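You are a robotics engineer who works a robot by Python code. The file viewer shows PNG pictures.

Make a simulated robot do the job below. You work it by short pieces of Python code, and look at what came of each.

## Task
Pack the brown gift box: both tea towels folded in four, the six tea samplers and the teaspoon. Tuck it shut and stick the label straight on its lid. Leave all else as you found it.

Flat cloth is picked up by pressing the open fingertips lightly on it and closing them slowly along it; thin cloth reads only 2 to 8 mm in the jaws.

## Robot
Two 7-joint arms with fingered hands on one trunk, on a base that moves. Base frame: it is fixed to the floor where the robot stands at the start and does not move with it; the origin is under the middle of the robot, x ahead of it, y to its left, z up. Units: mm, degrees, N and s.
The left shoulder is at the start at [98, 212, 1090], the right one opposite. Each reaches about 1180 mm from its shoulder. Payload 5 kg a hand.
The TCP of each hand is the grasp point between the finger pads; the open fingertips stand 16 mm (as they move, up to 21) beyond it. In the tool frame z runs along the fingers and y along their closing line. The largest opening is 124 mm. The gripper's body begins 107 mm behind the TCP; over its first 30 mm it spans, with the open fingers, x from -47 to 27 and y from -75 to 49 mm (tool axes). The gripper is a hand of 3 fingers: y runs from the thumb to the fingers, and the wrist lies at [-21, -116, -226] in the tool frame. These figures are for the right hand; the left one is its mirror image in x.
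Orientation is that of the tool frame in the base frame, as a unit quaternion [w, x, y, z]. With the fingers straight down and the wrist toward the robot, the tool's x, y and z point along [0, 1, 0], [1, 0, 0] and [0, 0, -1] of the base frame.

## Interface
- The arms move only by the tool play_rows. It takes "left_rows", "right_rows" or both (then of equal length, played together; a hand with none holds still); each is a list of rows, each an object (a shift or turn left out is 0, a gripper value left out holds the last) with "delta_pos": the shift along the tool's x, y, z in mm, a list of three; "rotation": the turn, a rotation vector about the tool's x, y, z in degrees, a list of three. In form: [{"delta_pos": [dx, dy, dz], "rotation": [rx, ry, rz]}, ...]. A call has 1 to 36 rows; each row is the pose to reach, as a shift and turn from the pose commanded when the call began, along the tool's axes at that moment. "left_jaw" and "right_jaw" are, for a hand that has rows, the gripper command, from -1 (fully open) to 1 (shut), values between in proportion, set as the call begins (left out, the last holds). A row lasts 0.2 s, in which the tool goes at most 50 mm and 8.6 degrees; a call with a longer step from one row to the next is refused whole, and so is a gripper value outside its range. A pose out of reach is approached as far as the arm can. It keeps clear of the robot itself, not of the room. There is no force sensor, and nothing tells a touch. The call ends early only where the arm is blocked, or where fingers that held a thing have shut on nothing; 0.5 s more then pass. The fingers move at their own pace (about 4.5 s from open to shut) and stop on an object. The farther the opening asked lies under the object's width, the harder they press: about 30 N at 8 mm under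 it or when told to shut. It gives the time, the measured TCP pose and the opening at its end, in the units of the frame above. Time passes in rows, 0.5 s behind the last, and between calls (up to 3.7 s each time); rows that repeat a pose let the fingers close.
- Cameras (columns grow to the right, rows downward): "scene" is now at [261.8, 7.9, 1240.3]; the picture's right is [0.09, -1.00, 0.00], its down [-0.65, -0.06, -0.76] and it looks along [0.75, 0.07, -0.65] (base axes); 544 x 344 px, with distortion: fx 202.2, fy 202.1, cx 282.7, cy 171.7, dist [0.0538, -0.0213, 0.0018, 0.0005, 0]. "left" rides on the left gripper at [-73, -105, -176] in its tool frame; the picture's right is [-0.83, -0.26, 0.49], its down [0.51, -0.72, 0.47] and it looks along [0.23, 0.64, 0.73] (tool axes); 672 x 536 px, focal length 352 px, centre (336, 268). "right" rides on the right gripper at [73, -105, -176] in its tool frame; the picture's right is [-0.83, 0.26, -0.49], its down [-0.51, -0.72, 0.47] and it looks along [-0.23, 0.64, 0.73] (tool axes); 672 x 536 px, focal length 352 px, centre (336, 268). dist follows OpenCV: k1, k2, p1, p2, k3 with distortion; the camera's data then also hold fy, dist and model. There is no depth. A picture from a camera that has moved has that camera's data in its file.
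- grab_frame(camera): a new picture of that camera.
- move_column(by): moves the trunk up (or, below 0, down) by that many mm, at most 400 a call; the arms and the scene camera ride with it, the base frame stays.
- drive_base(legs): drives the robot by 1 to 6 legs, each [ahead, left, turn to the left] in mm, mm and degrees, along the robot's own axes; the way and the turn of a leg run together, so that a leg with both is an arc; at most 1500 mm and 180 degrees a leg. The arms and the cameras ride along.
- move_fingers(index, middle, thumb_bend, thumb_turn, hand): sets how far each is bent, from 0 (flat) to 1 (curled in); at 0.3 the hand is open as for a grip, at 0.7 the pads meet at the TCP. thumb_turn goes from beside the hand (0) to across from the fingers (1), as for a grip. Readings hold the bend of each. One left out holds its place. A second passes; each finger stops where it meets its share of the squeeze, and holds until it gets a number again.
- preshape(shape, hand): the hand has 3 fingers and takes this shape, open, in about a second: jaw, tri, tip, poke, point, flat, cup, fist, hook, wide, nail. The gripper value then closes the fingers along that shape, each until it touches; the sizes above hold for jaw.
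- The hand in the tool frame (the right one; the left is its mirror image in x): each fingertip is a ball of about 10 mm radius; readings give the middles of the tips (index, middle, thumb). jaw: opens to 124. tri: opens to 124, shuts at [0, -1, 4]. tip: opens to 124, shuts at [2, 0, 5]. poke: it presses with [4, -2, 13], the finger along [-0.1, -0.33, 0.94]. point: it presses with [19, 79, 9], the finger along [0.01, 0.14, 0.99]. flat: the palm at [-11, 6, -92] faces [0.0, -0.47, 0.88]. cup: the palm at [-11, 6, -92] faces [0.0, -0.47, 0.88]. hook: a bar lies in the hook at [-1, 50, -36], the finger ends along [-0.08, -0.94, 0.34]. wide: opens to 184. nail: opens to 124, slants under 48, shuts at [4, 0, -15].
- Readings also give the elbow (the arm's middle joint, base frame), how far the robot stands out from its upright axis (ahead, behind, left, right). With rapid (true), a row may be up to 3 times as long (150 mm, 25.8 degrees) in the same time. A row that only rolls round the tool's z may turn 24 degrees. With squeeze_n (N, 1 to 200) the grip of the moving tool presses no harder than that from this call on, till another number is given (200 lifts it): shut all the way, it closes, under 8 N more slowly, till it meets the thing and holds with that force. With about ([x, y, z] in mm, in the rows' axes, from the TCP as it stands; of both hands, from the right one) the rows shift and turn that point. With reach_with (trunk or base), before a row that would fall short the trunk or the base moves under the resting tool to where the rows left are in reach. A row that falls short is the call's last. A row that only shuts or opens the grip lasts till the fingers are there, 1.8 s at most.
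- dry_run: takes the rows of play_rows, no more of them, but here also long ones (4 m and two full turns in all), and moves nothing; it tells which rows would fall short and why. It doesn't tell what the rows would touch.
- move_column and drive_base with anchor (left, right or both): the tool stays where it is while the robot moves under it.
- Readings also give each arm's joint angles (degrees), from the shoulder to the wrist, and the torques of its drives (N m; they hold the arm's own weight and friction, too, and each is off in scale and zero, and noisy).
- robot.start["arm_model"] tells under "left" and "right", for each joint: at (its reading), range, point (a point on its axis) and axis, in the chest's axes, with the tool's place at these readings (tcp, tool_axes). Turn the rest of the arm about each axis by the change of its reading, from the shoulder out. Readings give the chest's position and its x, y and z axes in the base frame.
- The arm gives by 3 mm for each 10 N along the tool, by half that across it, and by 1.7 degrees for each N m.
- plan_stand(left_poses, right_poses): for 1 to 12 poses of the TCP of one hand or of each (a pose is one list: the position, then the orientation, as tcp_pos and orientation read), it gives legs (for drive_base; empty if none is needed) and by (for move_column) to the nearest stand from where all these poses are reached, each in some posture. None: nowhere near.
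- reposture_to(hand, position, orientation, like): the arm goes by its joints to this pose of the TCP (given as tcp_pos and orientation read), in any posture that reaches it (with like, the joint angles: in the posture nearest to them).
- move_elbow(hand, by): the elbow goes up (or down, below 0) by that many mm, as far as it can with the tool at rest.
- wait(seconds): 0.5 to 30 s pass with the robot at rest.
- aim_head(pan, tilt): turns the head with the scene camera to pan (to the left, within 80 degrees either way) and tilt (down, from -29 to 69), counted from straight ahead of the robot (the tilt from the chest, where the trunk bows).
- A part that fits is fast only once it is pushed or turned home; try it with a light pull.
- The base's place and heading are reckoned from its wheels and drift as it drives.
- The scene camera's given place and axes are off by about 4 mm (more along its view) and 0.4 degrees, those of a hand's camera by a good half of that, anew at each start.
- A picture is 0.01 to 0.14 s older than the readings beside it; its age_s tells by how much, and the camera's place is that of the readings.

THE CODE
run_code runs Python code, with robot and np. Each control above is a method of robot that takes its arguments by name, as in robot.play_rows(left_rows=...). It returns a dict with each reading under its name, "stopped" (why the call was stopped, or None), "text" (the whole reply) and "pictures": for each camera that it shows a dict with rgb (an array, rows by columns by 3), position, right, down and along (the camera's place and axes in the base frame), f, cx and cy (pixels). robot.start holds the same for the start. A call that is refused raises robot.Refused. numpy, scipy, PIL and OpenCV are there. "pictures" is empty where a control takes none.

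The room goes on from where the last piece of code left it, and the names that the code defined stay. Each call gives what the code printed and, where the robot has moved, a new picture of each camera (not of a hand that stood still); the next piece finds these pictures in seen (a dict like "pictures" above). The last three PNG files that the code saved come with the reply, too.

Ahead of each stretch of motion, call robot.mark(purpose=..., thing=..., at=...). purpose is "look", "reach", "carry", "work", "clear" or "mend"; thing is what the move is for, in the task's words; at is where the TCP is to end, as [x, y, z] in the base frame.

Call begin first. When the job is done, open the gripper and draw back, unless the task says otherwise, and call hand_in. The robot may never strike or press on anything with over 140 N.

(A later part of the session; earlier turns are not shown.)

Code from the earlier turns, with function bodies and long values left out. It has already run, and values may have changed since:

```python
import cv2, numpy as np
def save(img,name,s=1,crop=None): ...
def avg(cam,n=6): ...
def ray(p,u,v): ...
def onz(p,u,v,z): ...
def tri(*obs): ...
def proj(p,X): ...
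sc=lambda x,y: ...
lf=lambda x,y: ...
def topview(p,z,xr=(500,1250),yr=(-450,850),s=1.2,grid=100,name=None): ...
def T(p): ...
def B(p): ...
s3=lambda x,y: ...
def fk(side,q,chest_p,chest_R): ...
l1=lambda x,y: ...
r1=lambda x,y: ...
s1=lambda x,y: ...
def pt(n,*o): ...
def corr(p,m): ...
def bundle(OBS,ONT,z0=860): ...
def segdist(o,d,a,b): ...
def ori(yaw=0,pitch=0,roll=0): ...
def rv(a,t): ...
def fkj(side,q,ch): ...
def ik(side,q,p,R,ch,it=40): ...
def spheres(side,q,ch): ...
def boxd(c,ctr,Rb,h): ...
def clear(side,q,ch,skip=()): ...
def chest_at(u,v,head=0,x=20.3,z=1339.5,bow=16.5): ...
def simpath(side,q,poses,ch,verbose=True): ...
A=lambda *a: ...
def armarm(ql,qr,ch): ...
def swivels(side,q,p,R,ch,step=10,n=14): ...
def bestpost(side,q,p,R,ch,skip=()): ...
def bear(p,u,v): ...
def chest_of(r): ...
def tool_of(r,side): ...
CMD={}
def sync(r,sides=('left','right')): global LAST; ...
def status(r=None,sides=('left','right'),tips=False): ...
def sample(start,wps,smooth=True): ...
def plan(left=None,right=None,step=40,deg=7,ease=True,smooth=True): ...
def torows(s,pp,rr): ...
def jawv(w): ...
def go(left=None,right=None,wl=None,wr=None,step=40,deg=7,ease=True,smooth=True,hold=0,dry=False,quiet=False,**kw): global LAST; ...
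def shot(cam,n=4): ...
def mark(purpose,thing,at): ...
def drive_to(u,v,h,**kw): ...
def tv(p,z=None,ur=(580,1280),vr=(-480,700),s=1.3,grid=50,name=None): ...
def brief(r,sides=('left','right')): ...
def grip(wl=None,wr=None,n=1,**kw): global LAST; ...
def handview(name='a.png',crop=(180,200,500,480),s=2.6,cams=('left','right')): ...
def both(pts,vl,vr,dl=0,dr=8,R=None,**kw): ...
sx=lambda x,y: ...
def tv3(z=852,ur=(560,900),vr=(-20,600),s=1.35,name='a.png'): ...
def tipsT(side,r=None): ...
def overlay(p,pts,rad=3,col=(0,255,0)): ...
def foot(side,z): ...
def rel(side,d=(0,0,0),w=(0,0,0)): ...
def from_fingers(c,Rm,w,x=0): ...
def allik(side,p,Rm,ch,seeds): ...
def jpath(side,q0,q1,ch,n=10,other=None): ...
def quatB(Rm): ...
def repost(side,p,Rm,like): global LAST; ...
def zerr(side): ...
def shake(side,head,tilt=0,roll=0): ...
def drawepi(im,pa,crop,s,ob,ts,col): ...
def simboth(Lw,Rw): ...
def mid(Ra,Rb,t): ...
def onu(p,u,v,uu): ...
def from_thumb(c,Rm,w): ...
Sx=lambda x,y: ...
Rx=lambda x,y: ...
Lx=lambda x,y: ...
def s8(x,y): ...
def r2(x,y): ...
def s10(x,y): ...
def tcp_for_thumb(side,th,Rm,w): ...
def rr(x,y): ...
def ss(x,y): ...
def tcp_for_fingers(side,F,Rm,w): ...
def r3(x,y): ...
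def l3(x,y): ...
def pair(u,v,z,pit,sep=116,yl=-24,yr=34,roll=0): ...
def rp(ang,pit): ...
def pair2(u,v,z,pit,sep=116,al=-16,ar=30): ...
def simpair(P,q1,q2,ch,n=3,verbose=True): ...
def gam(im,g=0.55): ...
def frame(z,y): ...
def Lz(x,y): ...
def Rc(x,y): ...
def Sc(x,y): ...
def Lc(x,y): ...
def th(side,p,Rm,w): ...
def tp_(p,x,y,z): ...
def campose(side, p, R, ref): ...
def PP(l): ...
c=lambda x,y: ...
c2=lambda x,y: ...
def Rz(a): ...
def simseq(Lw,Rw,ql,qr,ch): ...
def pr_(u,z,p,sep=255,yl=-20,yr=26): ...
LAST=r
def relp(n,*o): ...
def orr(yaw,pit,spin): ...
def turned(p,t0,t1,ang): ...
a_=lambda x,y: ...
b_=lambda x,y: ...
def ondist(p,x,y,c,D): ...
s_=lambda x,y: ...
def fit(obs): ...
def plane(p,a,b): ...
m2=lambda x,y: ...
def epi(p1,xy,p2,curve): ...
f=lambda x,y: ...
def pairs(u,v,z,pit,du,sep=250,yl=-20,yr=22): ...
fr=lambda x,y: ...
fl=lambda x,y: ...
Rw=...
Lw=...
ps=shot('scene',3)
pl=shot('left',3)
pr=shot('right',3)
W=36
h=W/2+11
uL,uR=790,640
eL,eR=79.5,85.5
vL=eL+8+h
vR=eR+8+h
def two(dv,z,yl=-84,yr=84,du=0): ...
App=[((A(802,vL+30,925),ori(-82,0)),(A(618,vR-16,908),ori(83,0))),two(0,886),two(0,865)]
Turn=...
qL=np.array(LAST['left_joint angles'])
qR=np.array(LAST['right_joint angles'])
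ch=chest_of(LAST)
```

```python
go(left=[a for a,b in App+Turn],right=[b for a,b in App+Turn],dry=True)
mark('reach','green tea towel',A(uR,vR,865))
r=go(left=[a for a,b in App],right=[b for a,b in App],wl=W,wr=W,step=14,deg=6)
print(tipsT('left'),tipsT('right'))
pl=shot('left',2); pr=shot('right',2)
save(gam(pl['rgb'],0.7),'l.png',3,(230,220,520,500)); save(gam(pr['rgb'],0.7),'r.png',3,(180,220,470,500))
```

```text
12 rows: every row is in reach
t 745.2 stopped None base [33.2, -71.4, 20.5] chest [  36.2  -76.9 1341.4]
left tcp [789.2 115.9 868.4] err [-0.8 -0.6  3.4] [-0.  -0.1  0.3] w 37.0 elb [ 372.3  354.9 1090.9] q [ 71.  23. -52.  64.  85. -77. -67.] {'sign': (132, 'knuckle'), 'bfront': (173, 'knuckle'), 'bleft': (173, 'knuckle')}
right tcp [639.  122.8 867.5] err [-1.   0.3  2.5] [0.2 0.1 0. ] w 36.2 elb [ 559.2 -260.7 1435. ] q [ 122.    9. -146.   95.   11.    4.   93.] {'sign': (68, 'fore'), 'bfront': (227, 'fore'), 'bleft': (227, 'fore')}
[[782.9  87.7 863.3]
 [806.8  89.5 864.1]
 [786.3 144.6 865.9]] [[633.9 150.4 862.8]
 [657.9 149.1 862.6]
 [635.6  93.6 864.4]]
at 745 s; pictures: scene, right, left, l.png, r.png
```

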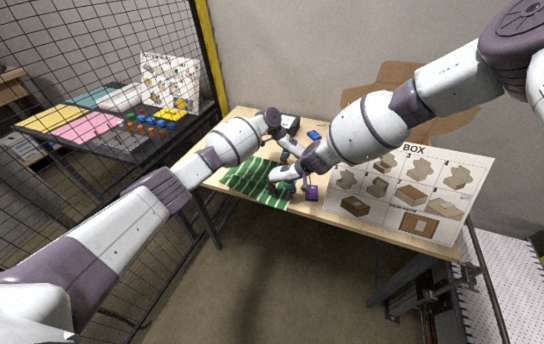

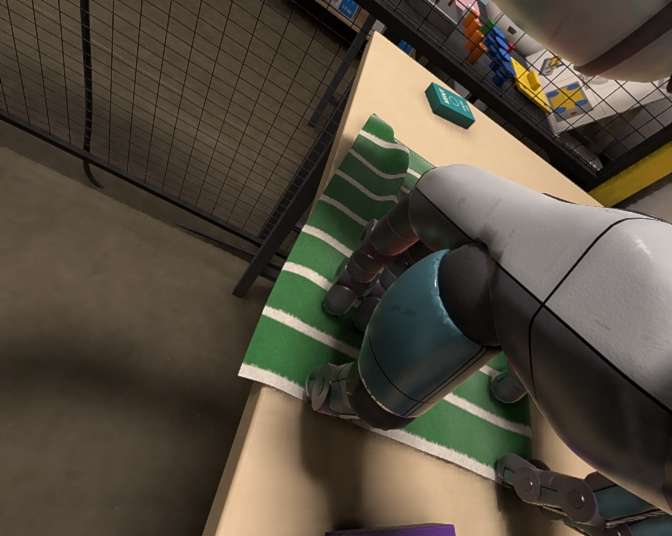

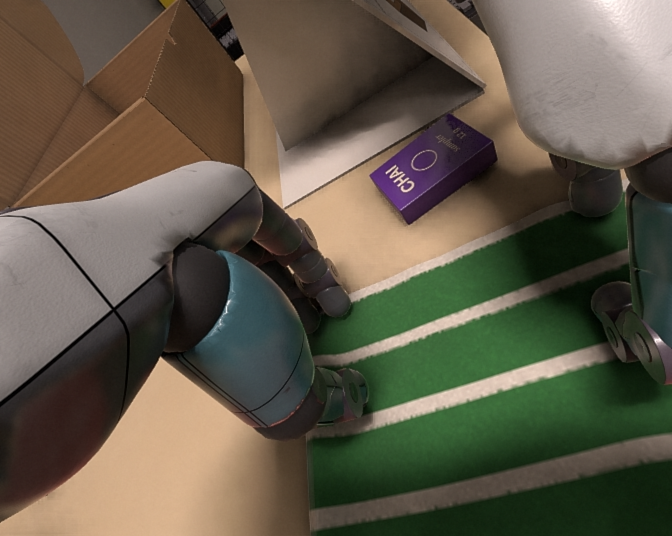

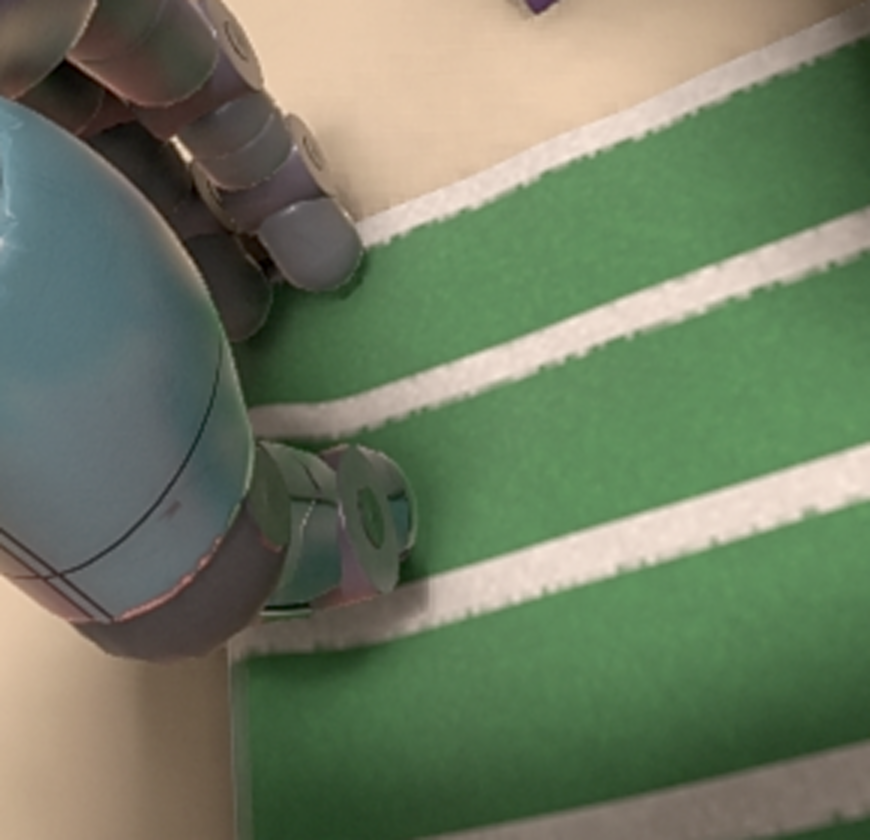

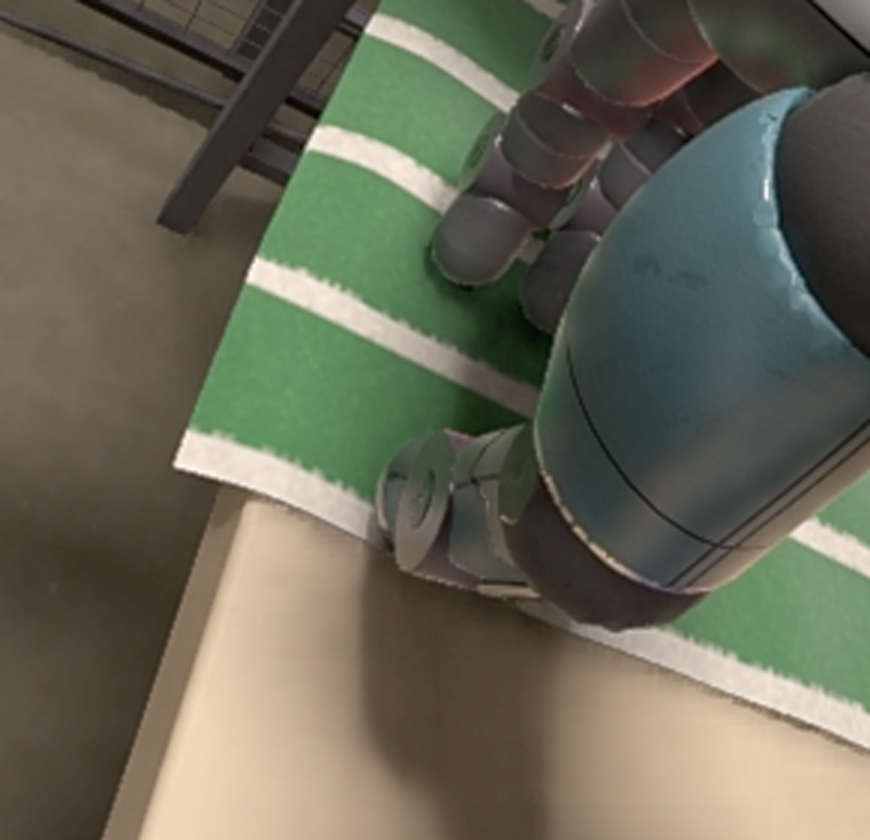

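```python
mark('work','green tea towel',A(uR,vR+W/2+14,908))
a,b=two(W/2,865.5)
r=go(left=[a],right=[b],wl=0,wr=0,step=2.6,ease=False,hold=2)
a,b=Turn[1]
r=go(left=[a],right=[b],step=10)
pl=shot('left',2); pr=shot('right',2)
save(gam(pl['rgb'],0.7),'l.png',2,(230,120,672,536)); save(gam(pr['rgb'],0.7),'r.png',2,(150,180,600,536))
```

```text
t 747.5 stopped None base [33.2, -71.4, 20.5] chest [  36.9  -76.8 1341.1]
left tcp [789.  133.4 869.1] err [-1.  -1.1  3.6] [-0.1  0.   0.3] w 2.2 elb [ 369.6  362.7 1093. ] q [ 71.  24. -51.  64.  86. -78. -68.] {'sign': (148, 'knuckle'), 'bfront': (190, 'knuckle'), 'bleft': (190, 'knuckle')}
right tcp [638.3 140.7 867.5] err [-1.7  0.2  2. ] [ 0.1 -0.   0. ] w 0.0 elb [ 558.7 -242.2 1435. ] q [ 122.    7. -146.   94.   12.    4.   94.] {'sign': (78, 'fore'), 'bfront': (235, 'fore'), 'bleft': (235, 'fore')}
t 749.3 stopped None base [33.2, -71.4, 20.5] chest [  38.   -76.3 1341.1]
left tcp [789.6 149.4 908.4] err [-0.4  0.9  0.4] [ 0.2  0.1 -0.1] w 0.0 elb [ 370.2  375.7 1107.1] q [ 72.  26. -50.  66.  86. -81. -67.] {'sign': (154, 'knuckle'), 'bfront': (206, 'knuckle'), 'bleft': (206, 'knuckle')}
right tcp [639.2 155.1 908.3] err [-0.8  0.6  0.3] [0.2 0.1 0. ] w 0.0 elb [ 547.8 -231.1 1472.2] q [ 126.    5. -146.   95.   14.    5.   95.] {'sign': (102, 'fore'), 'bfront': (259, 'fore'), 'bleft': (259, 'fore')}
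at 750 s; pictures: scene, right, left, l.png, r.png
```

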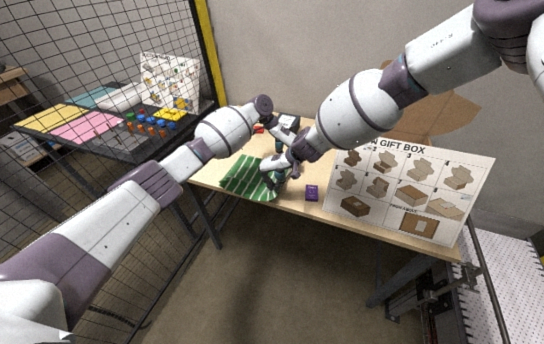

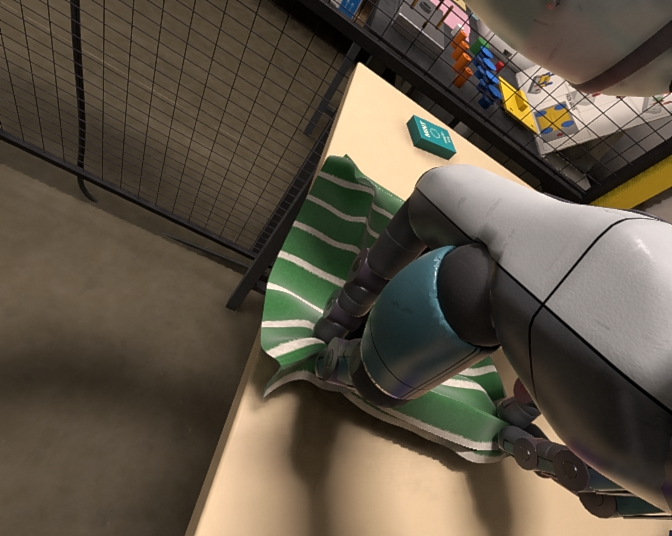

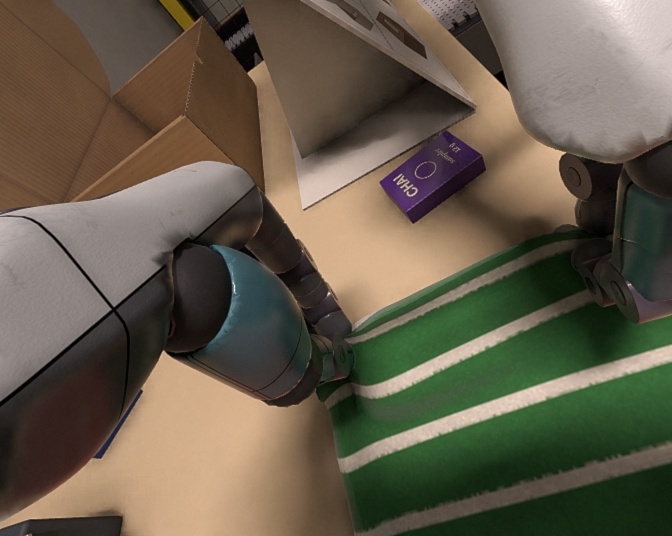

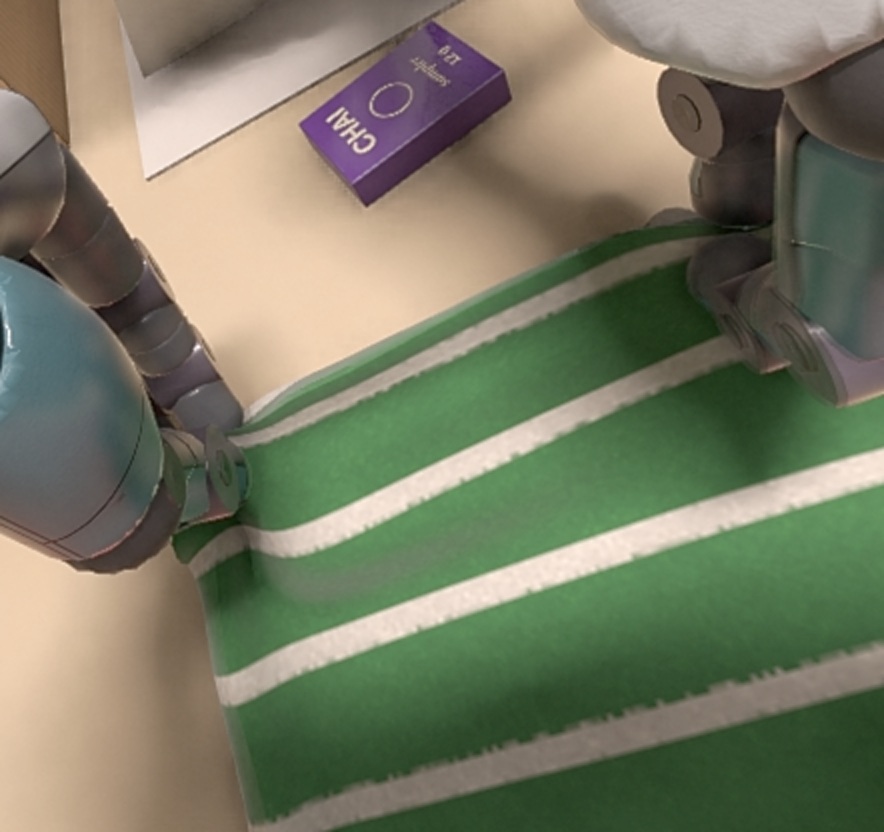

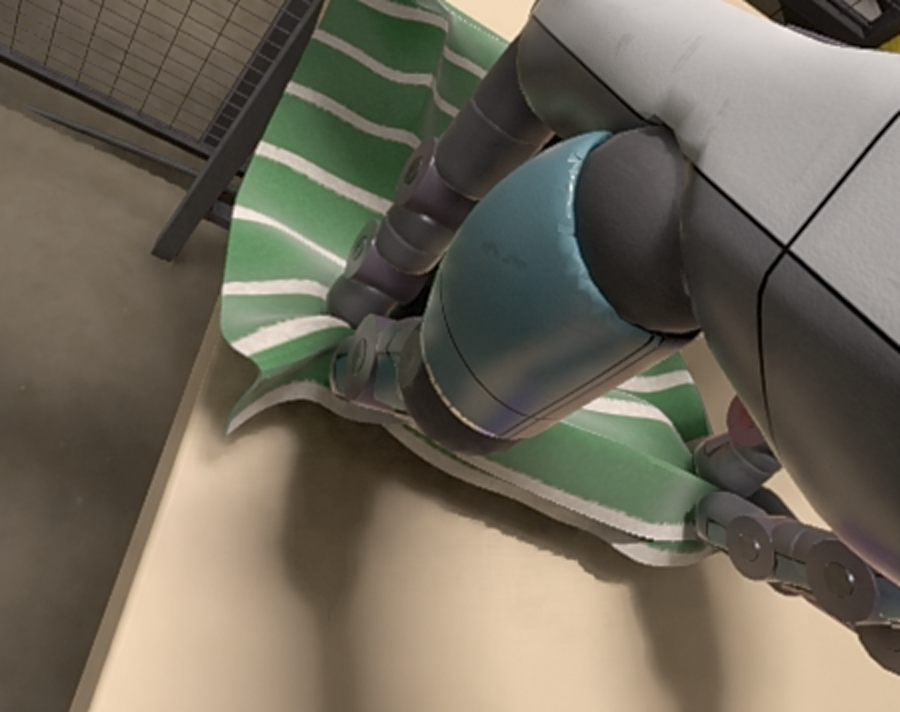

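```python
Turn2=[two(W/2+58,950,du=3),two(W/2+108,960,du=6),two(W/2+160,938,du=10),two(W/2+190,898,du=12)]
mark('work','green tea towel',A(uR+12,vR+W/2+190,898))
r=go(left=[a for a,b in Turn2],right=[b for a,b in Turn2],step=16)
pl=shot('left',2); pr=shot('right',2); ps=shot('scene',3)
save(gam(pl['rgb'],0.7),'l.png',2,(230,120,672,536)); save(gam(pr['rgb'],0.7),'r.png',2,(150,180,600,536)); save(ps['rgb'],'s.png',6,(190,110,330,220))
```

```text
t 753.4 stopped None base [33.1, -71.5, 20.5] chest [  38.6  -76.3 1340.3]
left tcp [800.7 324.7 897.1] err [-1.3  0.2 -0.9] [ 0.   0.3 -0.1] w 0.0 elb [ 370.7  406.4 1142.8] q [ 77.  29. -48.  47.  91. -87. -86.] {'disp': (188, 'knuckle'), 'fence': (212, 'fore'), 'sign': (327, 'knuckle')}
right tcp [650.7 330.7 897.6] err [-1.3  0.2 -0.4] [0.  0.2 0. ] w 0.0 elb [ 531.  -102.9 1405.1] q [ 118.  -10. -140.   73.  -24.   13.  140.] {'sign': (172, 'fore'), 'bfront': (333, 'fore'), 'bleft': (333, 'fore')}
at 754 s; pictures: scene, right, left, l.png, r.png, s.png
```

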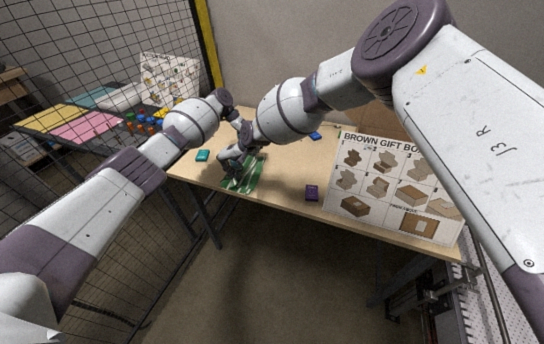

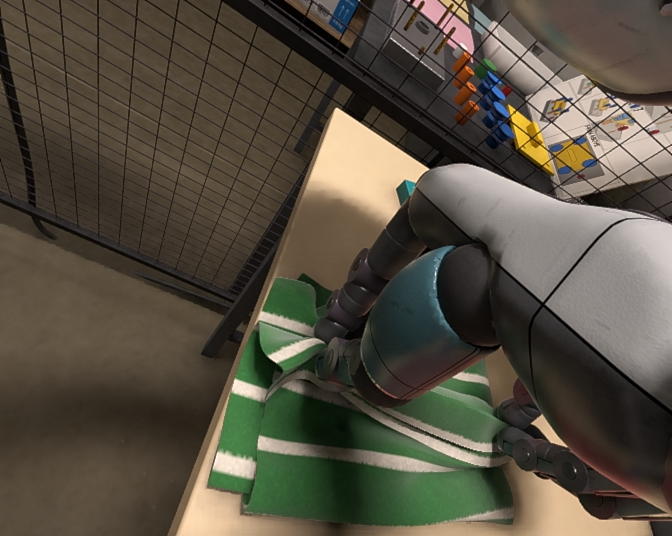

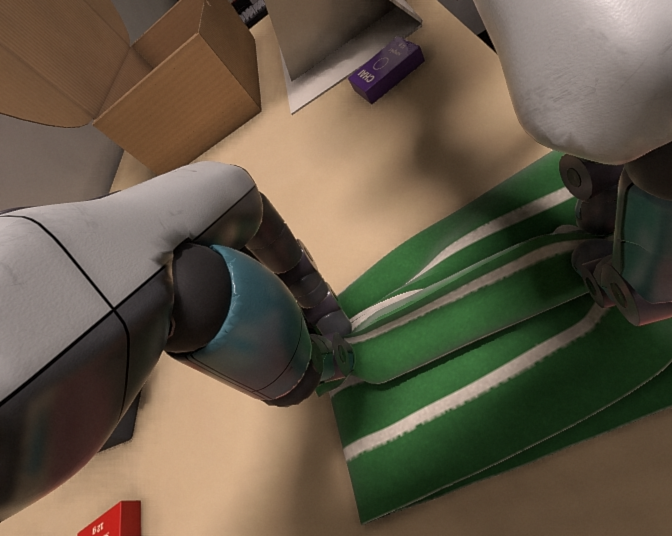

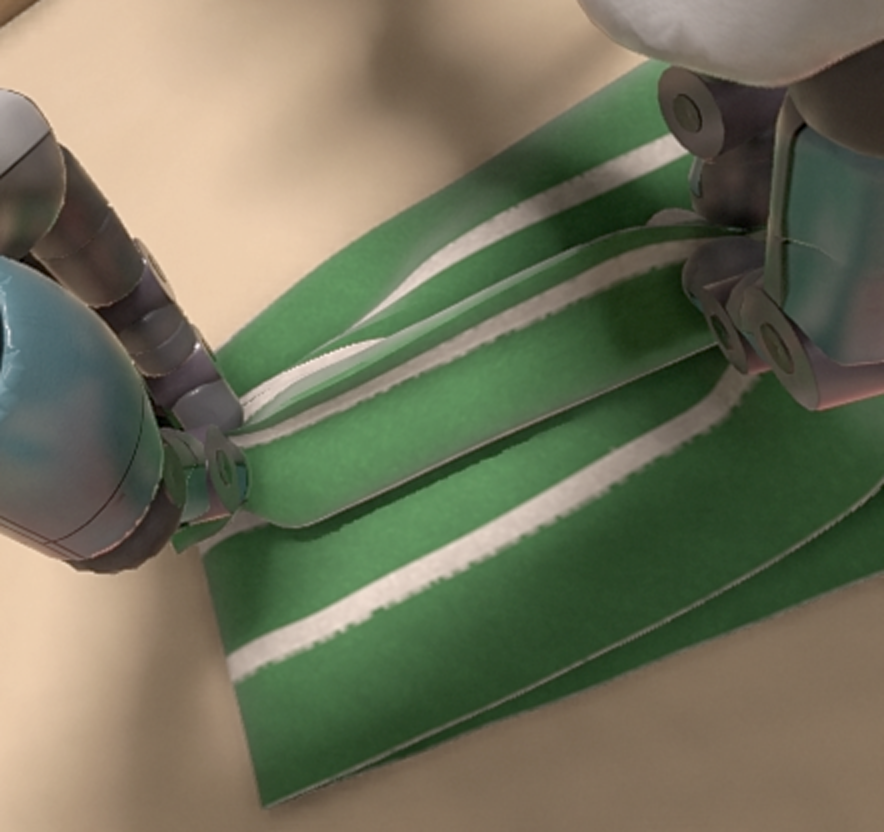

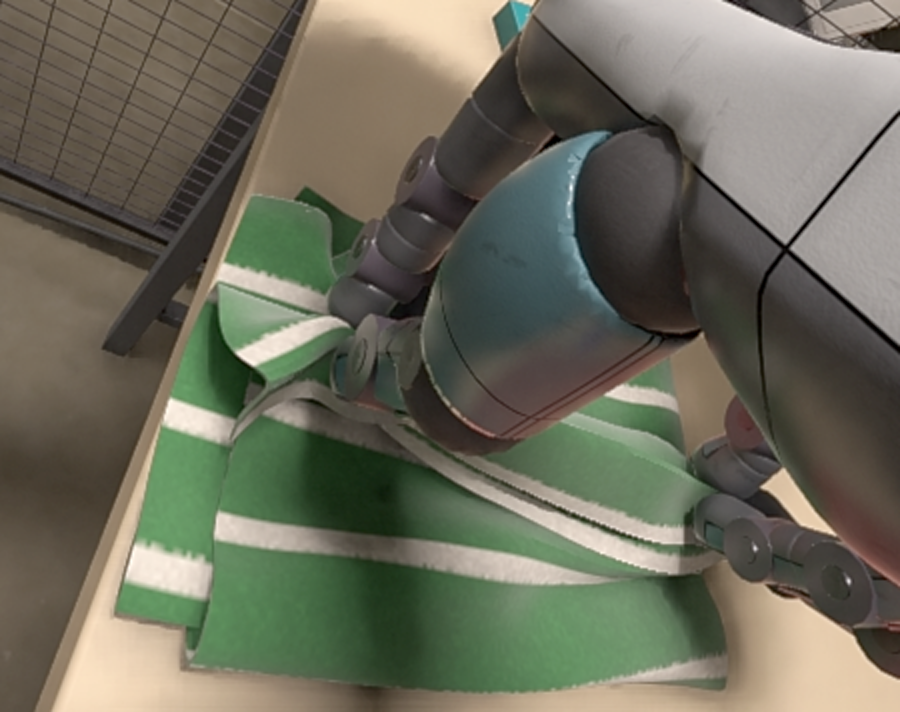

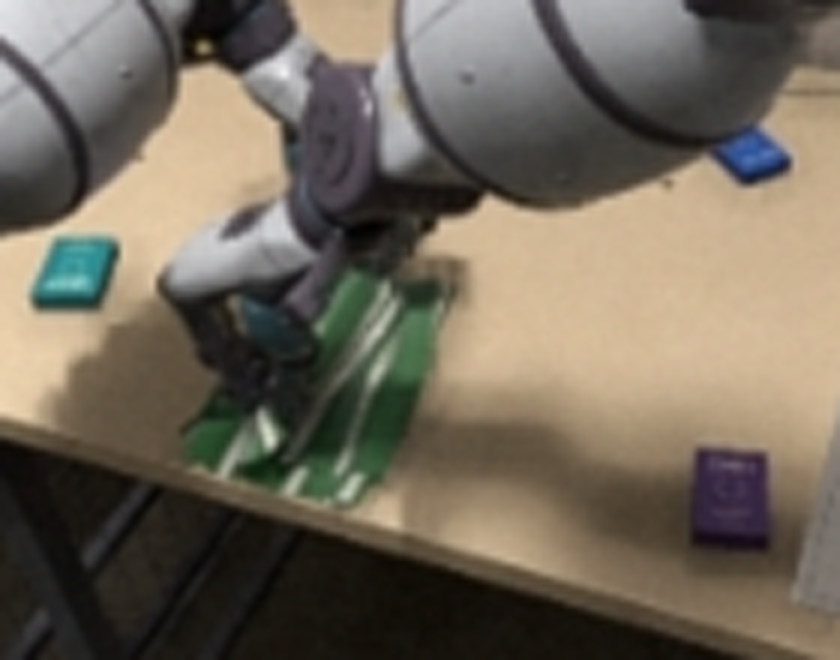

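```python
fr=lambda x,y:(150+(x+.5)/2-.5,180+(y+.5)/2-.5); fl=lambda x,y:(230+(x+.5)/2-.5,120+(y+.5)/2-.5)
for z in (865,875):
  for n,(x,y) in dict(s5near=(217,527),s5mid=(420,557),s5far=(560,577),foldnear=(190,665),foldmid=(450,690),foldfar=(725,688),s6near=(290,412),in_s5=(128,565),in_s2=(165,410)).items(): print(z,n,tp_(pr,*fr(x,y),z))
for n,(x,y) in dict(farleft=(265,806),leftedge=(600,675),leftedge2=(880,577),s1=(232,668)).items(): print(n,tp_(pl,*fl(x,y),858))
for z in (870,880): print(tp_(pl,*fl(560,195),z),tp_(pl,*fl(420,272),z),tp_(pl,*fl(300,272),z),tp_(pl,*fl(500,150),z))
```

```text
865 s5near [629. 269. 865.]
865 s5mid [695. 277. 865.]
865 s5far [752. 285. 865.]
865 foldnear [632. 237. 865.]
865 foldmid [711. 246. 865.]
865 foldfar [830. 267. 865.]
865 s6near [641. 306. 865.]
865 in_s5 [608. 254. 865.]
865 in_s2 [604. 294. 865.]
875 s5near [626. 267. 875.]
875 s5mid [689. 275. 875.]
875 s5far [744. 282. 875.]
875 foldnear [629. 237. 875.]
875 foldmid [704. 245. 875.]
875 foldfar [817. 265. 875.]
875 s6near [638. 302. 875.]
875 in_s5 [606. 253. 875.]
875 in_s2 [602. 291. 875.]
farleft [823. 410. 858.]
leftedge [728. 401. 858.]
leftedge2 [665. 396. 858.]
s1 [826. 374. 858.]
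[676. 275. 870.] [725. 279. 870.] [764. 257. 870.] [684. 247. 870.]
[679. 282. 880.] [725. 286. 880.] [762. 265. 880.] [686. 256. 880.]
at 754 s; pictures: none, as the robot has not moved
```

```python
mark('clear','green tea towel',A(uR+12,vR+W/2+230,892))
a,b=two(W/2+190+34,891,du=12)
r=go(left=[a],right=[b],wl=60,wr=60,step=3.4,ease=False)
pl=shot('left',2); pr=shot('right',2); ps=shot('scene',3)
save(gam(pl['rgb'],0.7),'l.png',2,(230,120,672,536)); save(gam(pr['rgb'],0.7),'r.png',2,(150,180,600,536)); save(ps['rgb'],'s.png',6,(190,110,330,220))
```

```text
t 757.3 stopped None base [33.2, -71.5, 20.5] chest [  38.1  -76.1 1341. ]
left tcp [801.9 358.4 891.1] err [-0.1 -0.1  0.1] [ 0.1  0.1 -0.1] w 58.1 elb [ 375.2  405.2 1152.1] q [ 78.  29. -48.  42.  91. -88. -91.] {'disp': (189, 'knuckle'), 'fence': (190, 'fore'), 'sign': (360, 'knuckle')}
right tcp [650.4 363.7 891.1] err [-1.6 -0.8  0.1] [ 0.   0.1 -0.1] w 59.5 elb [ 534.3 -101.5 1360.9] q [ 112.  -10. -132.   67.  -47.   19.  157.] {'sign': (170, 'fore'), 'fence': (305, 'knuckle'), 'bfront': (334, 'fore')}
at 757 s; pictures: scene, right, left, l.png, r.png, s.png
```

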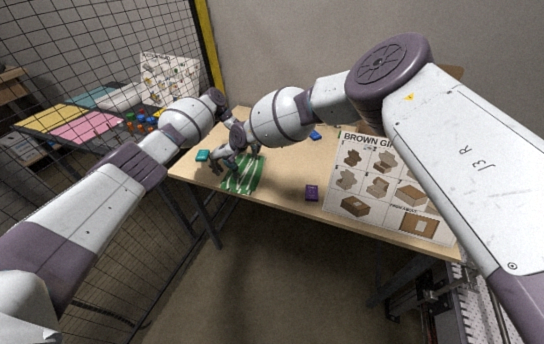

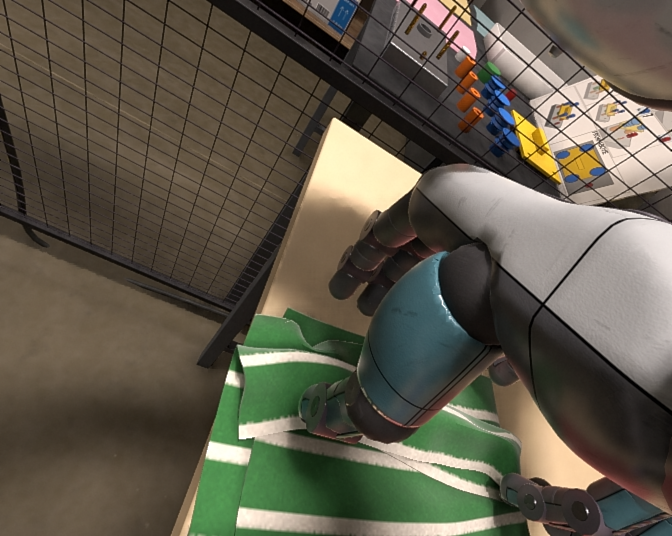

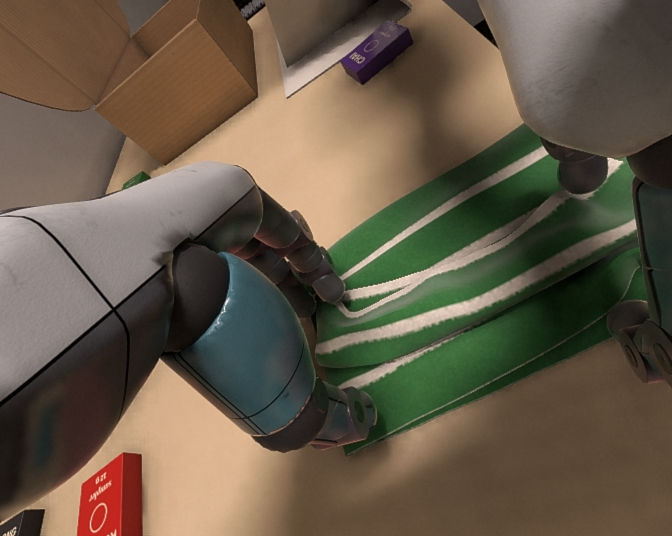

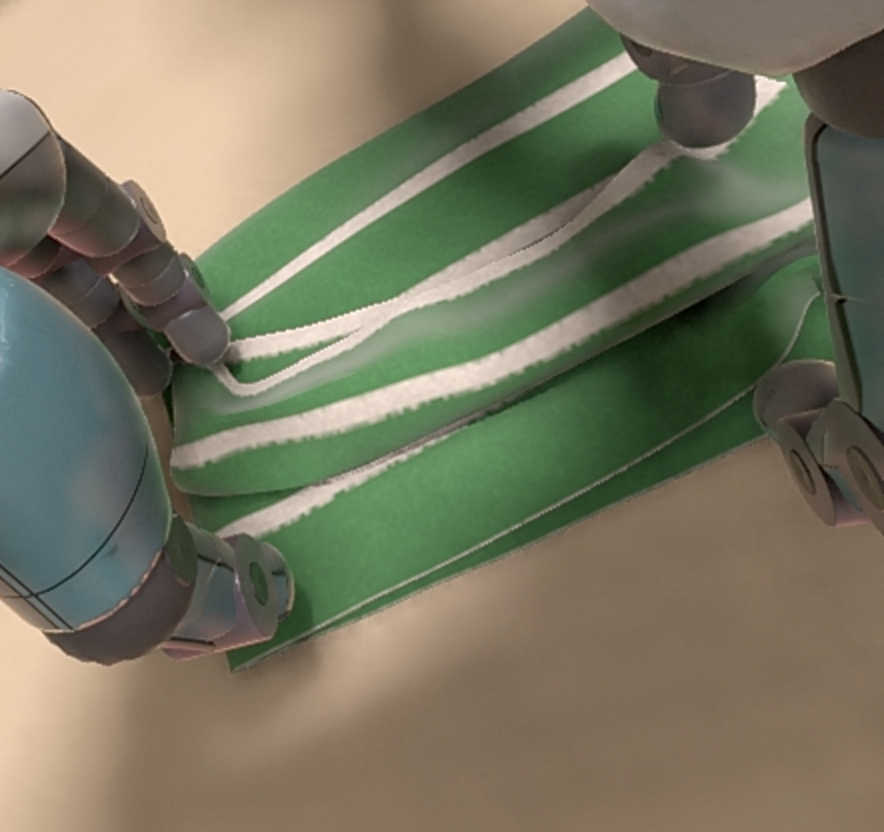

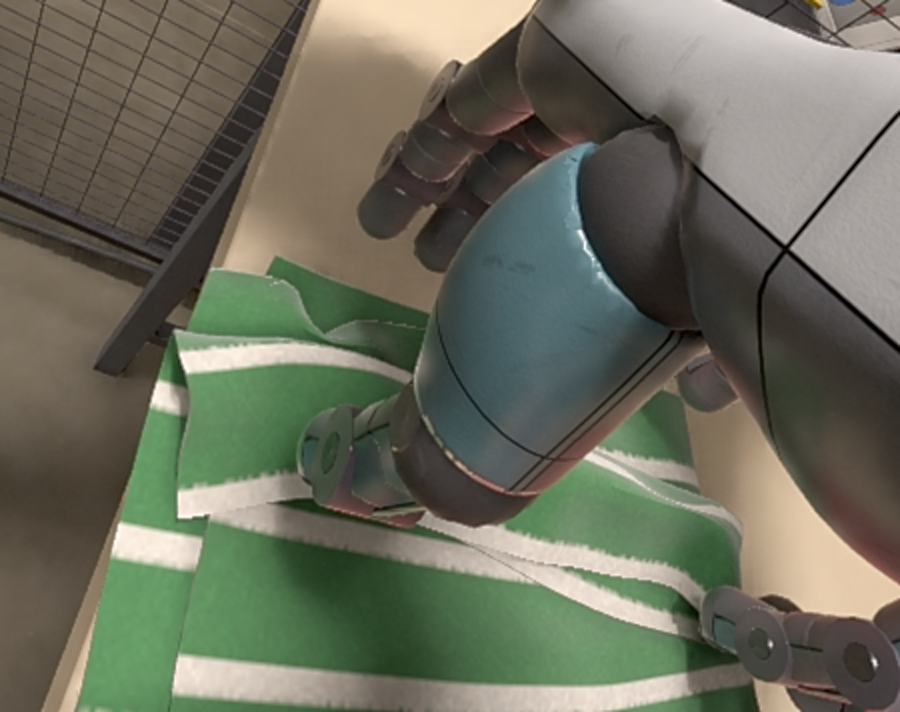

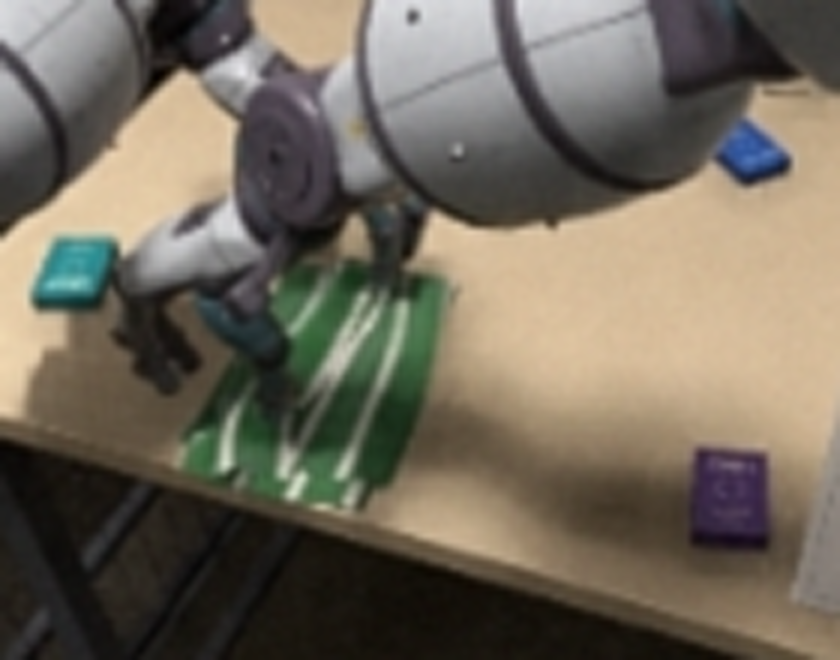

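```python
v0=W/2+190+34
Sw=[two(v0+20,889,du=12),two(v0+75,889,yr=80,du=12),two(v0+95,915,yr=74,du=10)]
qL=np.array(LAST['left_joint angles']); qR=np.array(LAST['right_joint angles']); ch=chest_of(LAST)
q1,q2=simpair(Sw,qL,qR,ch,n=2)
go(left=[a for a,b in Sw],right=[b for a,b in Sw],dry=True,step=12);
```

```text
[727. 382. 889.] err 0 gap 45 L [ 79  29 -48  38  91 -89 -94] R [ 111  -12 -131   63  -47   20  156] {}
[727. 436. 889.] err 0 gap 31 L [  84   26  -49   22   90  -91 -104] R [ 109  -19 -132   54  -45   22  161] {}
[725. 456. 915.] err 2 gap 23 L [  87   26  -49   20   90  -93 -105] R [ 113  -22 -136   54  -45   21  171] {}
10 rows: every row is in reach
at 757 s; pictures: scene
```

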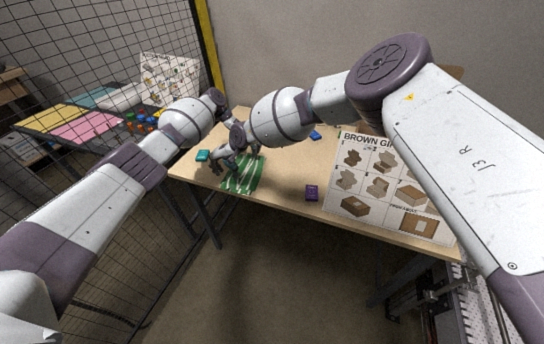

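```python
tl=tipsT('left'); tr=tipsT('right'); print(tl,tr)
FL=CMD['left'][0]+CMD['left'][1]@np.array([0,41,5]); TR=CMD['right'][0]+CMD['right'][1]@np.array([0,-41.3,4.2])
Sw=[]
for dv,dz,pp in ((22,-2,5),(76,-2,17),(92,22,20)):
    Rl=ori(-84,-pp*0.6); Rr=ori(84,pp)
    Sw.append(((FL+A(0,dv,dz)-Rl@np.array([0,41,5]),Rl),th('right',TR+A(0,dv,dz),Rr,60)))
q1,q2=simpair(Sw,qL,qR,ch,n=2); print(armarm(q1,q2,ch))
```

```text
[[798.1 318.4 885.7]
 [821.5 319.7 886.4]
 [797.1 399.2 887.4]] [[645.7 404.4 886.7]
 [670.3 401.9 885.8]
 [646.2 322.9 888.1]]
[727. 383. 892.] err 0 gap 49 L [ 79  29 -49  40  89 -88 -92] R [ 110   -9 -129   66  -48   15  155] {}
[727. 435. 899.] err 0 gap 52 L [ 82  30 -52  36  85 -89 -94] R [ 102   -7 -120   63  -50    9  147] {}
[727. 451. 924.] err 0 gap 52 L [ 84  31 -53  37  84 -90 -93] R [ 102   -7 -117   64  -50    9  146] {}
(52, 'fore', 'palm')
at 757 s; pictures: none, as the robot has not moved
```

```python
mark('work','green tea towel',Sw[-1][1][0])
r=go(left=[a for a,b in Sw],right=[b for a,b in Sw],step=12,deg=4)
pl=shot('left',2); pr=shot('right',2); ps=shot('scene',3)
save(ps['rgb'],'s.png',6,(190,110,330,220))
```

```text
t 759.9 stopped None base [33.2, -71.4, 20.5] chest [  38.9  -76.  1340.3]
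left tcp [802.1 448.2 921.7] err [-0.1 -0.4  0.3] [-0.1  0.1 -0.1] w 58.1 elb [ 386.6  416.2 1193. ] q [ 84.  30. -52.  36.  83. -91. -94.] {'fence': (158, 'fore'), 'disp': (216, 'knuckle'), 'wall': (425, 'fore')}
right tcp [650.4 453.1 928.1] err [-1.2  0.5  1.2] [ 0.3 -0.2  0.2] w 59.5 elb [ 540.6 -137.6 1248.1] q [  97.   -4. -108.   64.  -74.   14.  161.] {'sign': (139, 'fore'), 'fence': (247, 'knuckle'), 'bfront': (294, 'fore')}
at 760 s; pictures: scene, right, left, s.png
```

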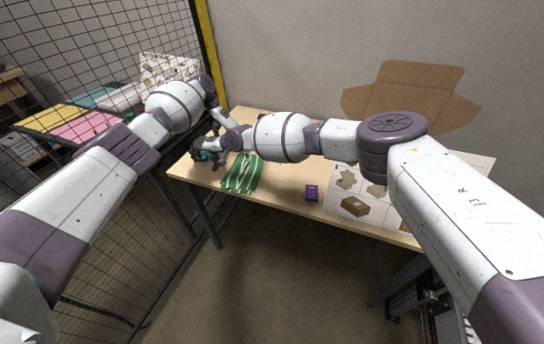

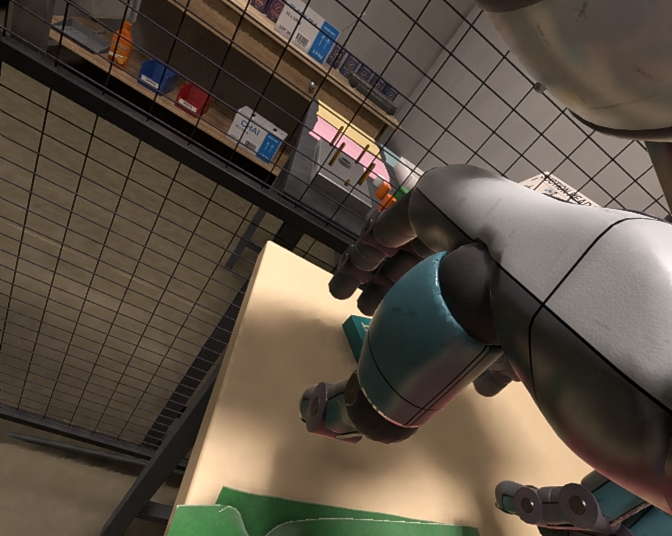

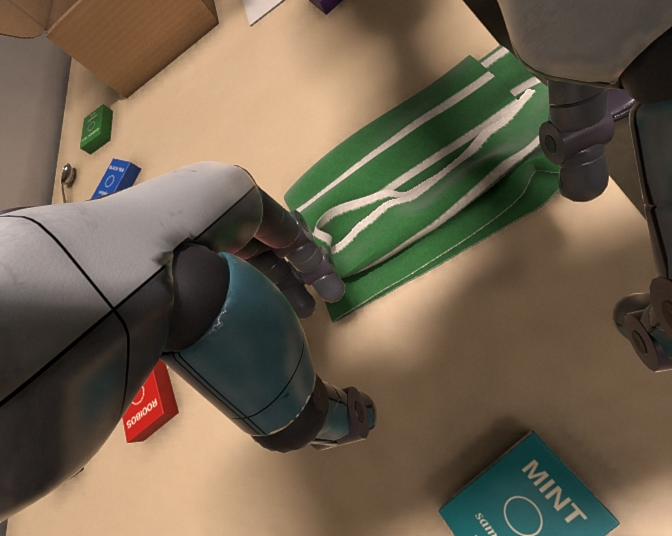

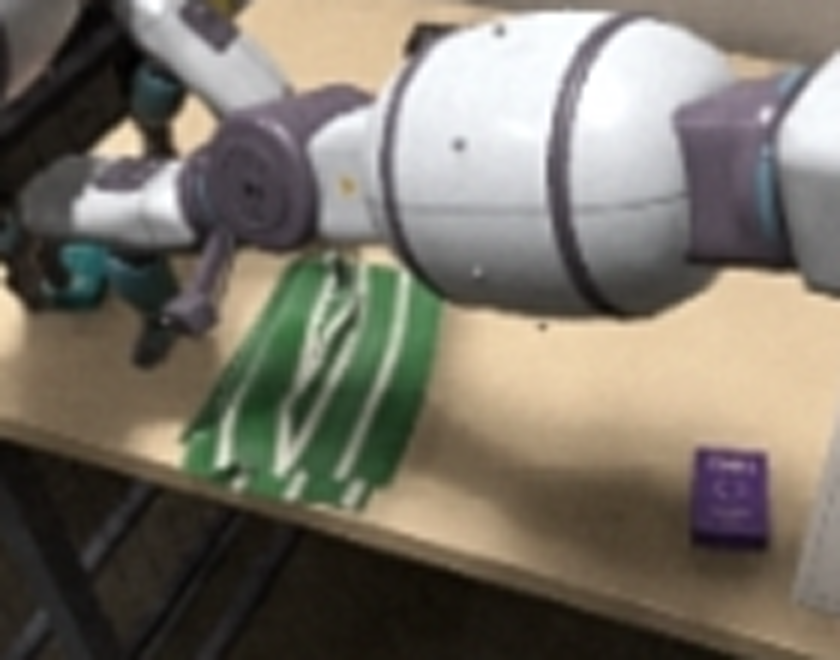

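```python
pl=shot('left',4); ps=shot('scene',8)
save(gam(pl['rgb'],0.6),'l.png',3.5,(270,30,590,335)); save(gam(ps['rgb'],0.8),'s.png',14,(210,145,275,205)); tv(pl,868,(580,880),(200,440),3.2,20,'t.png');
```

```text
at 760 s; pictures: l.png, s.png, t.png
```

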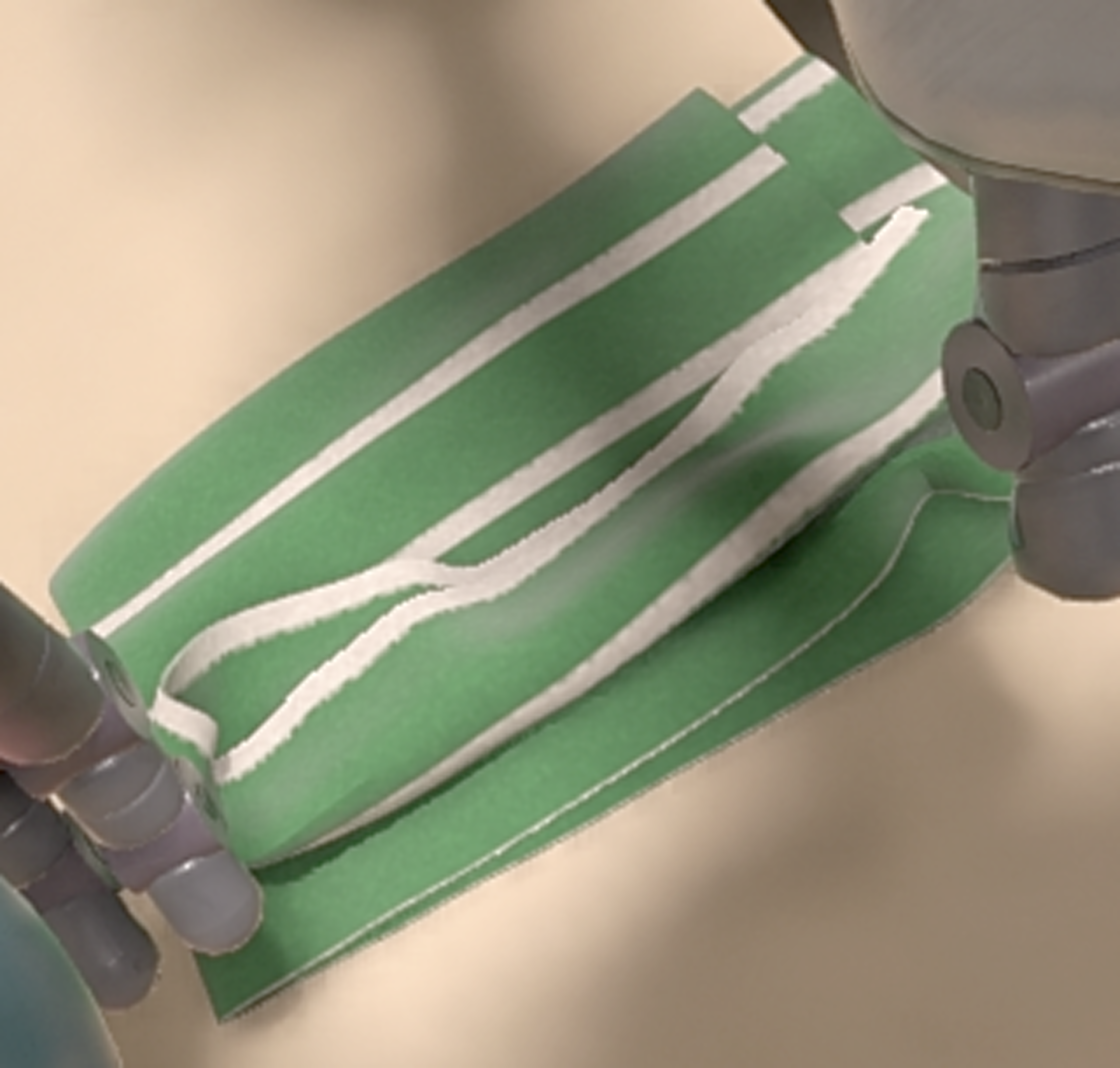

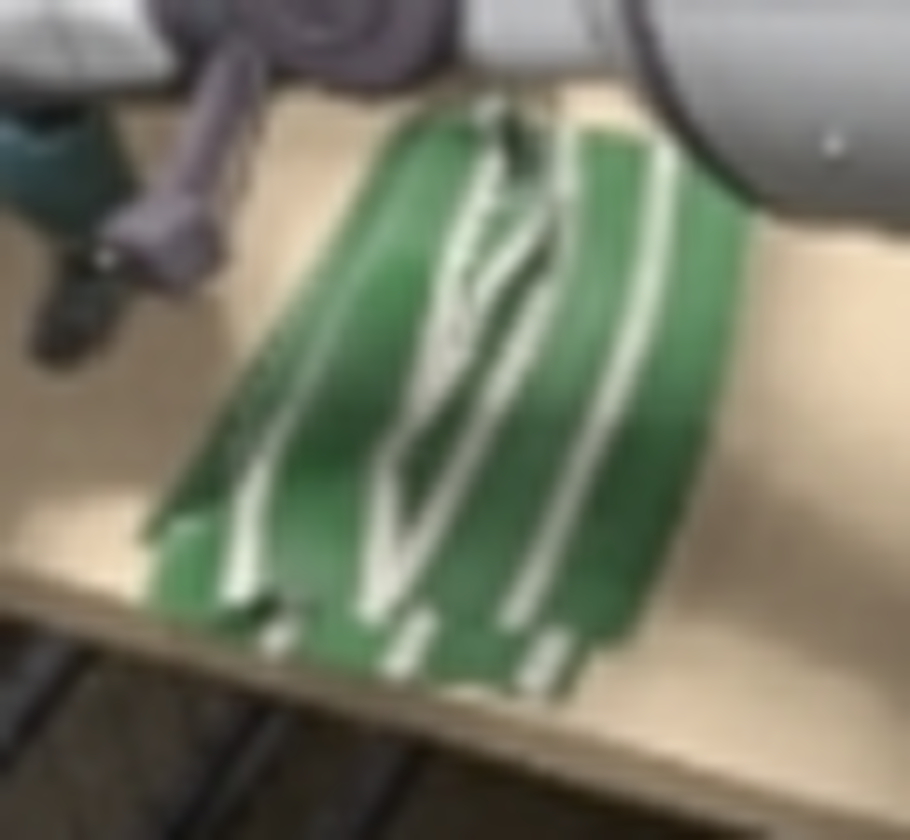

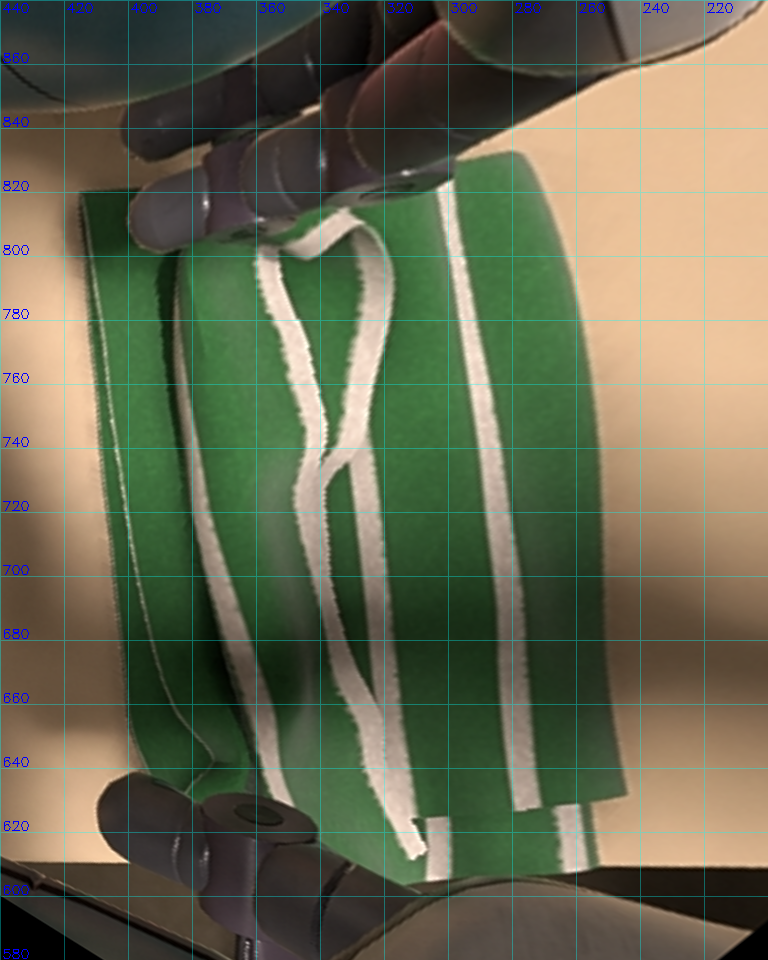

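```python
def swp(vl,zl,vr,zr,pl_,pr_):
    Rl=ori(-86,pl_); Rr=ori(84,pr_)
    return (A(798,vl,zl)-Rl@np.array([4,40,5]),Rl),th('right',A(652,vr,zr),Rr,60)
Sw=[swp(345,910,340,910,-12,20),swp(303,892,297,892,-12,20),swp(305,874,299,873,-12,20),swp(345,873,338,872,-13,21),swp(385,875,375,875,-14,22),swp(412,890,404,890,-16,24),swp(418,908,410,908,-16,24)]
qL=np.array(LAST['left_joint angles']); qR=np.array(LAST['right_joint angles']); ch=chest_of(LAST)
q1,q2=simpair(Sw,qL,qR,ch,n=2); print(armarm(q1,q2,ch))
go(left=[a for a,b in Sw],right=[b for a,b in Sw],dry=True,step=12);
```

```text
[724. 380. 926.] err 0 gap 59 L [ 80  33 -52  51  84 -90 -84] R [ 101    4 -113   75  -77   10  166] {}
[724. 337. 908.] err 0 gap 66 L [ 78  32 -53  55  83 -88 -81] R [ 101    8 -114   80  -78    8  166] {}
[724. 339. 889.] err 0 gap 71 L [ 77  31 -53  53  83 -87 -82] R [  98    8 -113   78  -78    8  163] {}
[724. 379. 889.] err 0 gap 71 L [ 78  32 -53  49  83 -88 -86] R [  96    4 -110   73  -77   10  161] {}
[724. 417. 892.] err 0 gap 69 L [ 80  32 -53  44  82 -88 -90] R [  94    1 -107   68  -76   11  157] {}
[724. 444. 908.] err 0 gap 65 L [ 82  32 -54  42  81 -90 -92] R [  92   -1 -104   65  -75   12  155] {}
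[724. 450. 926.] err 0 gap 62 L [ 83  33 -54  43  81 -91 -91] R [  94   -2 -105   66  -75   12  157] {}
(62, 'fore', 'knuckle')
24 rows: every row is in reach
at 760 s; pictures: scene
```

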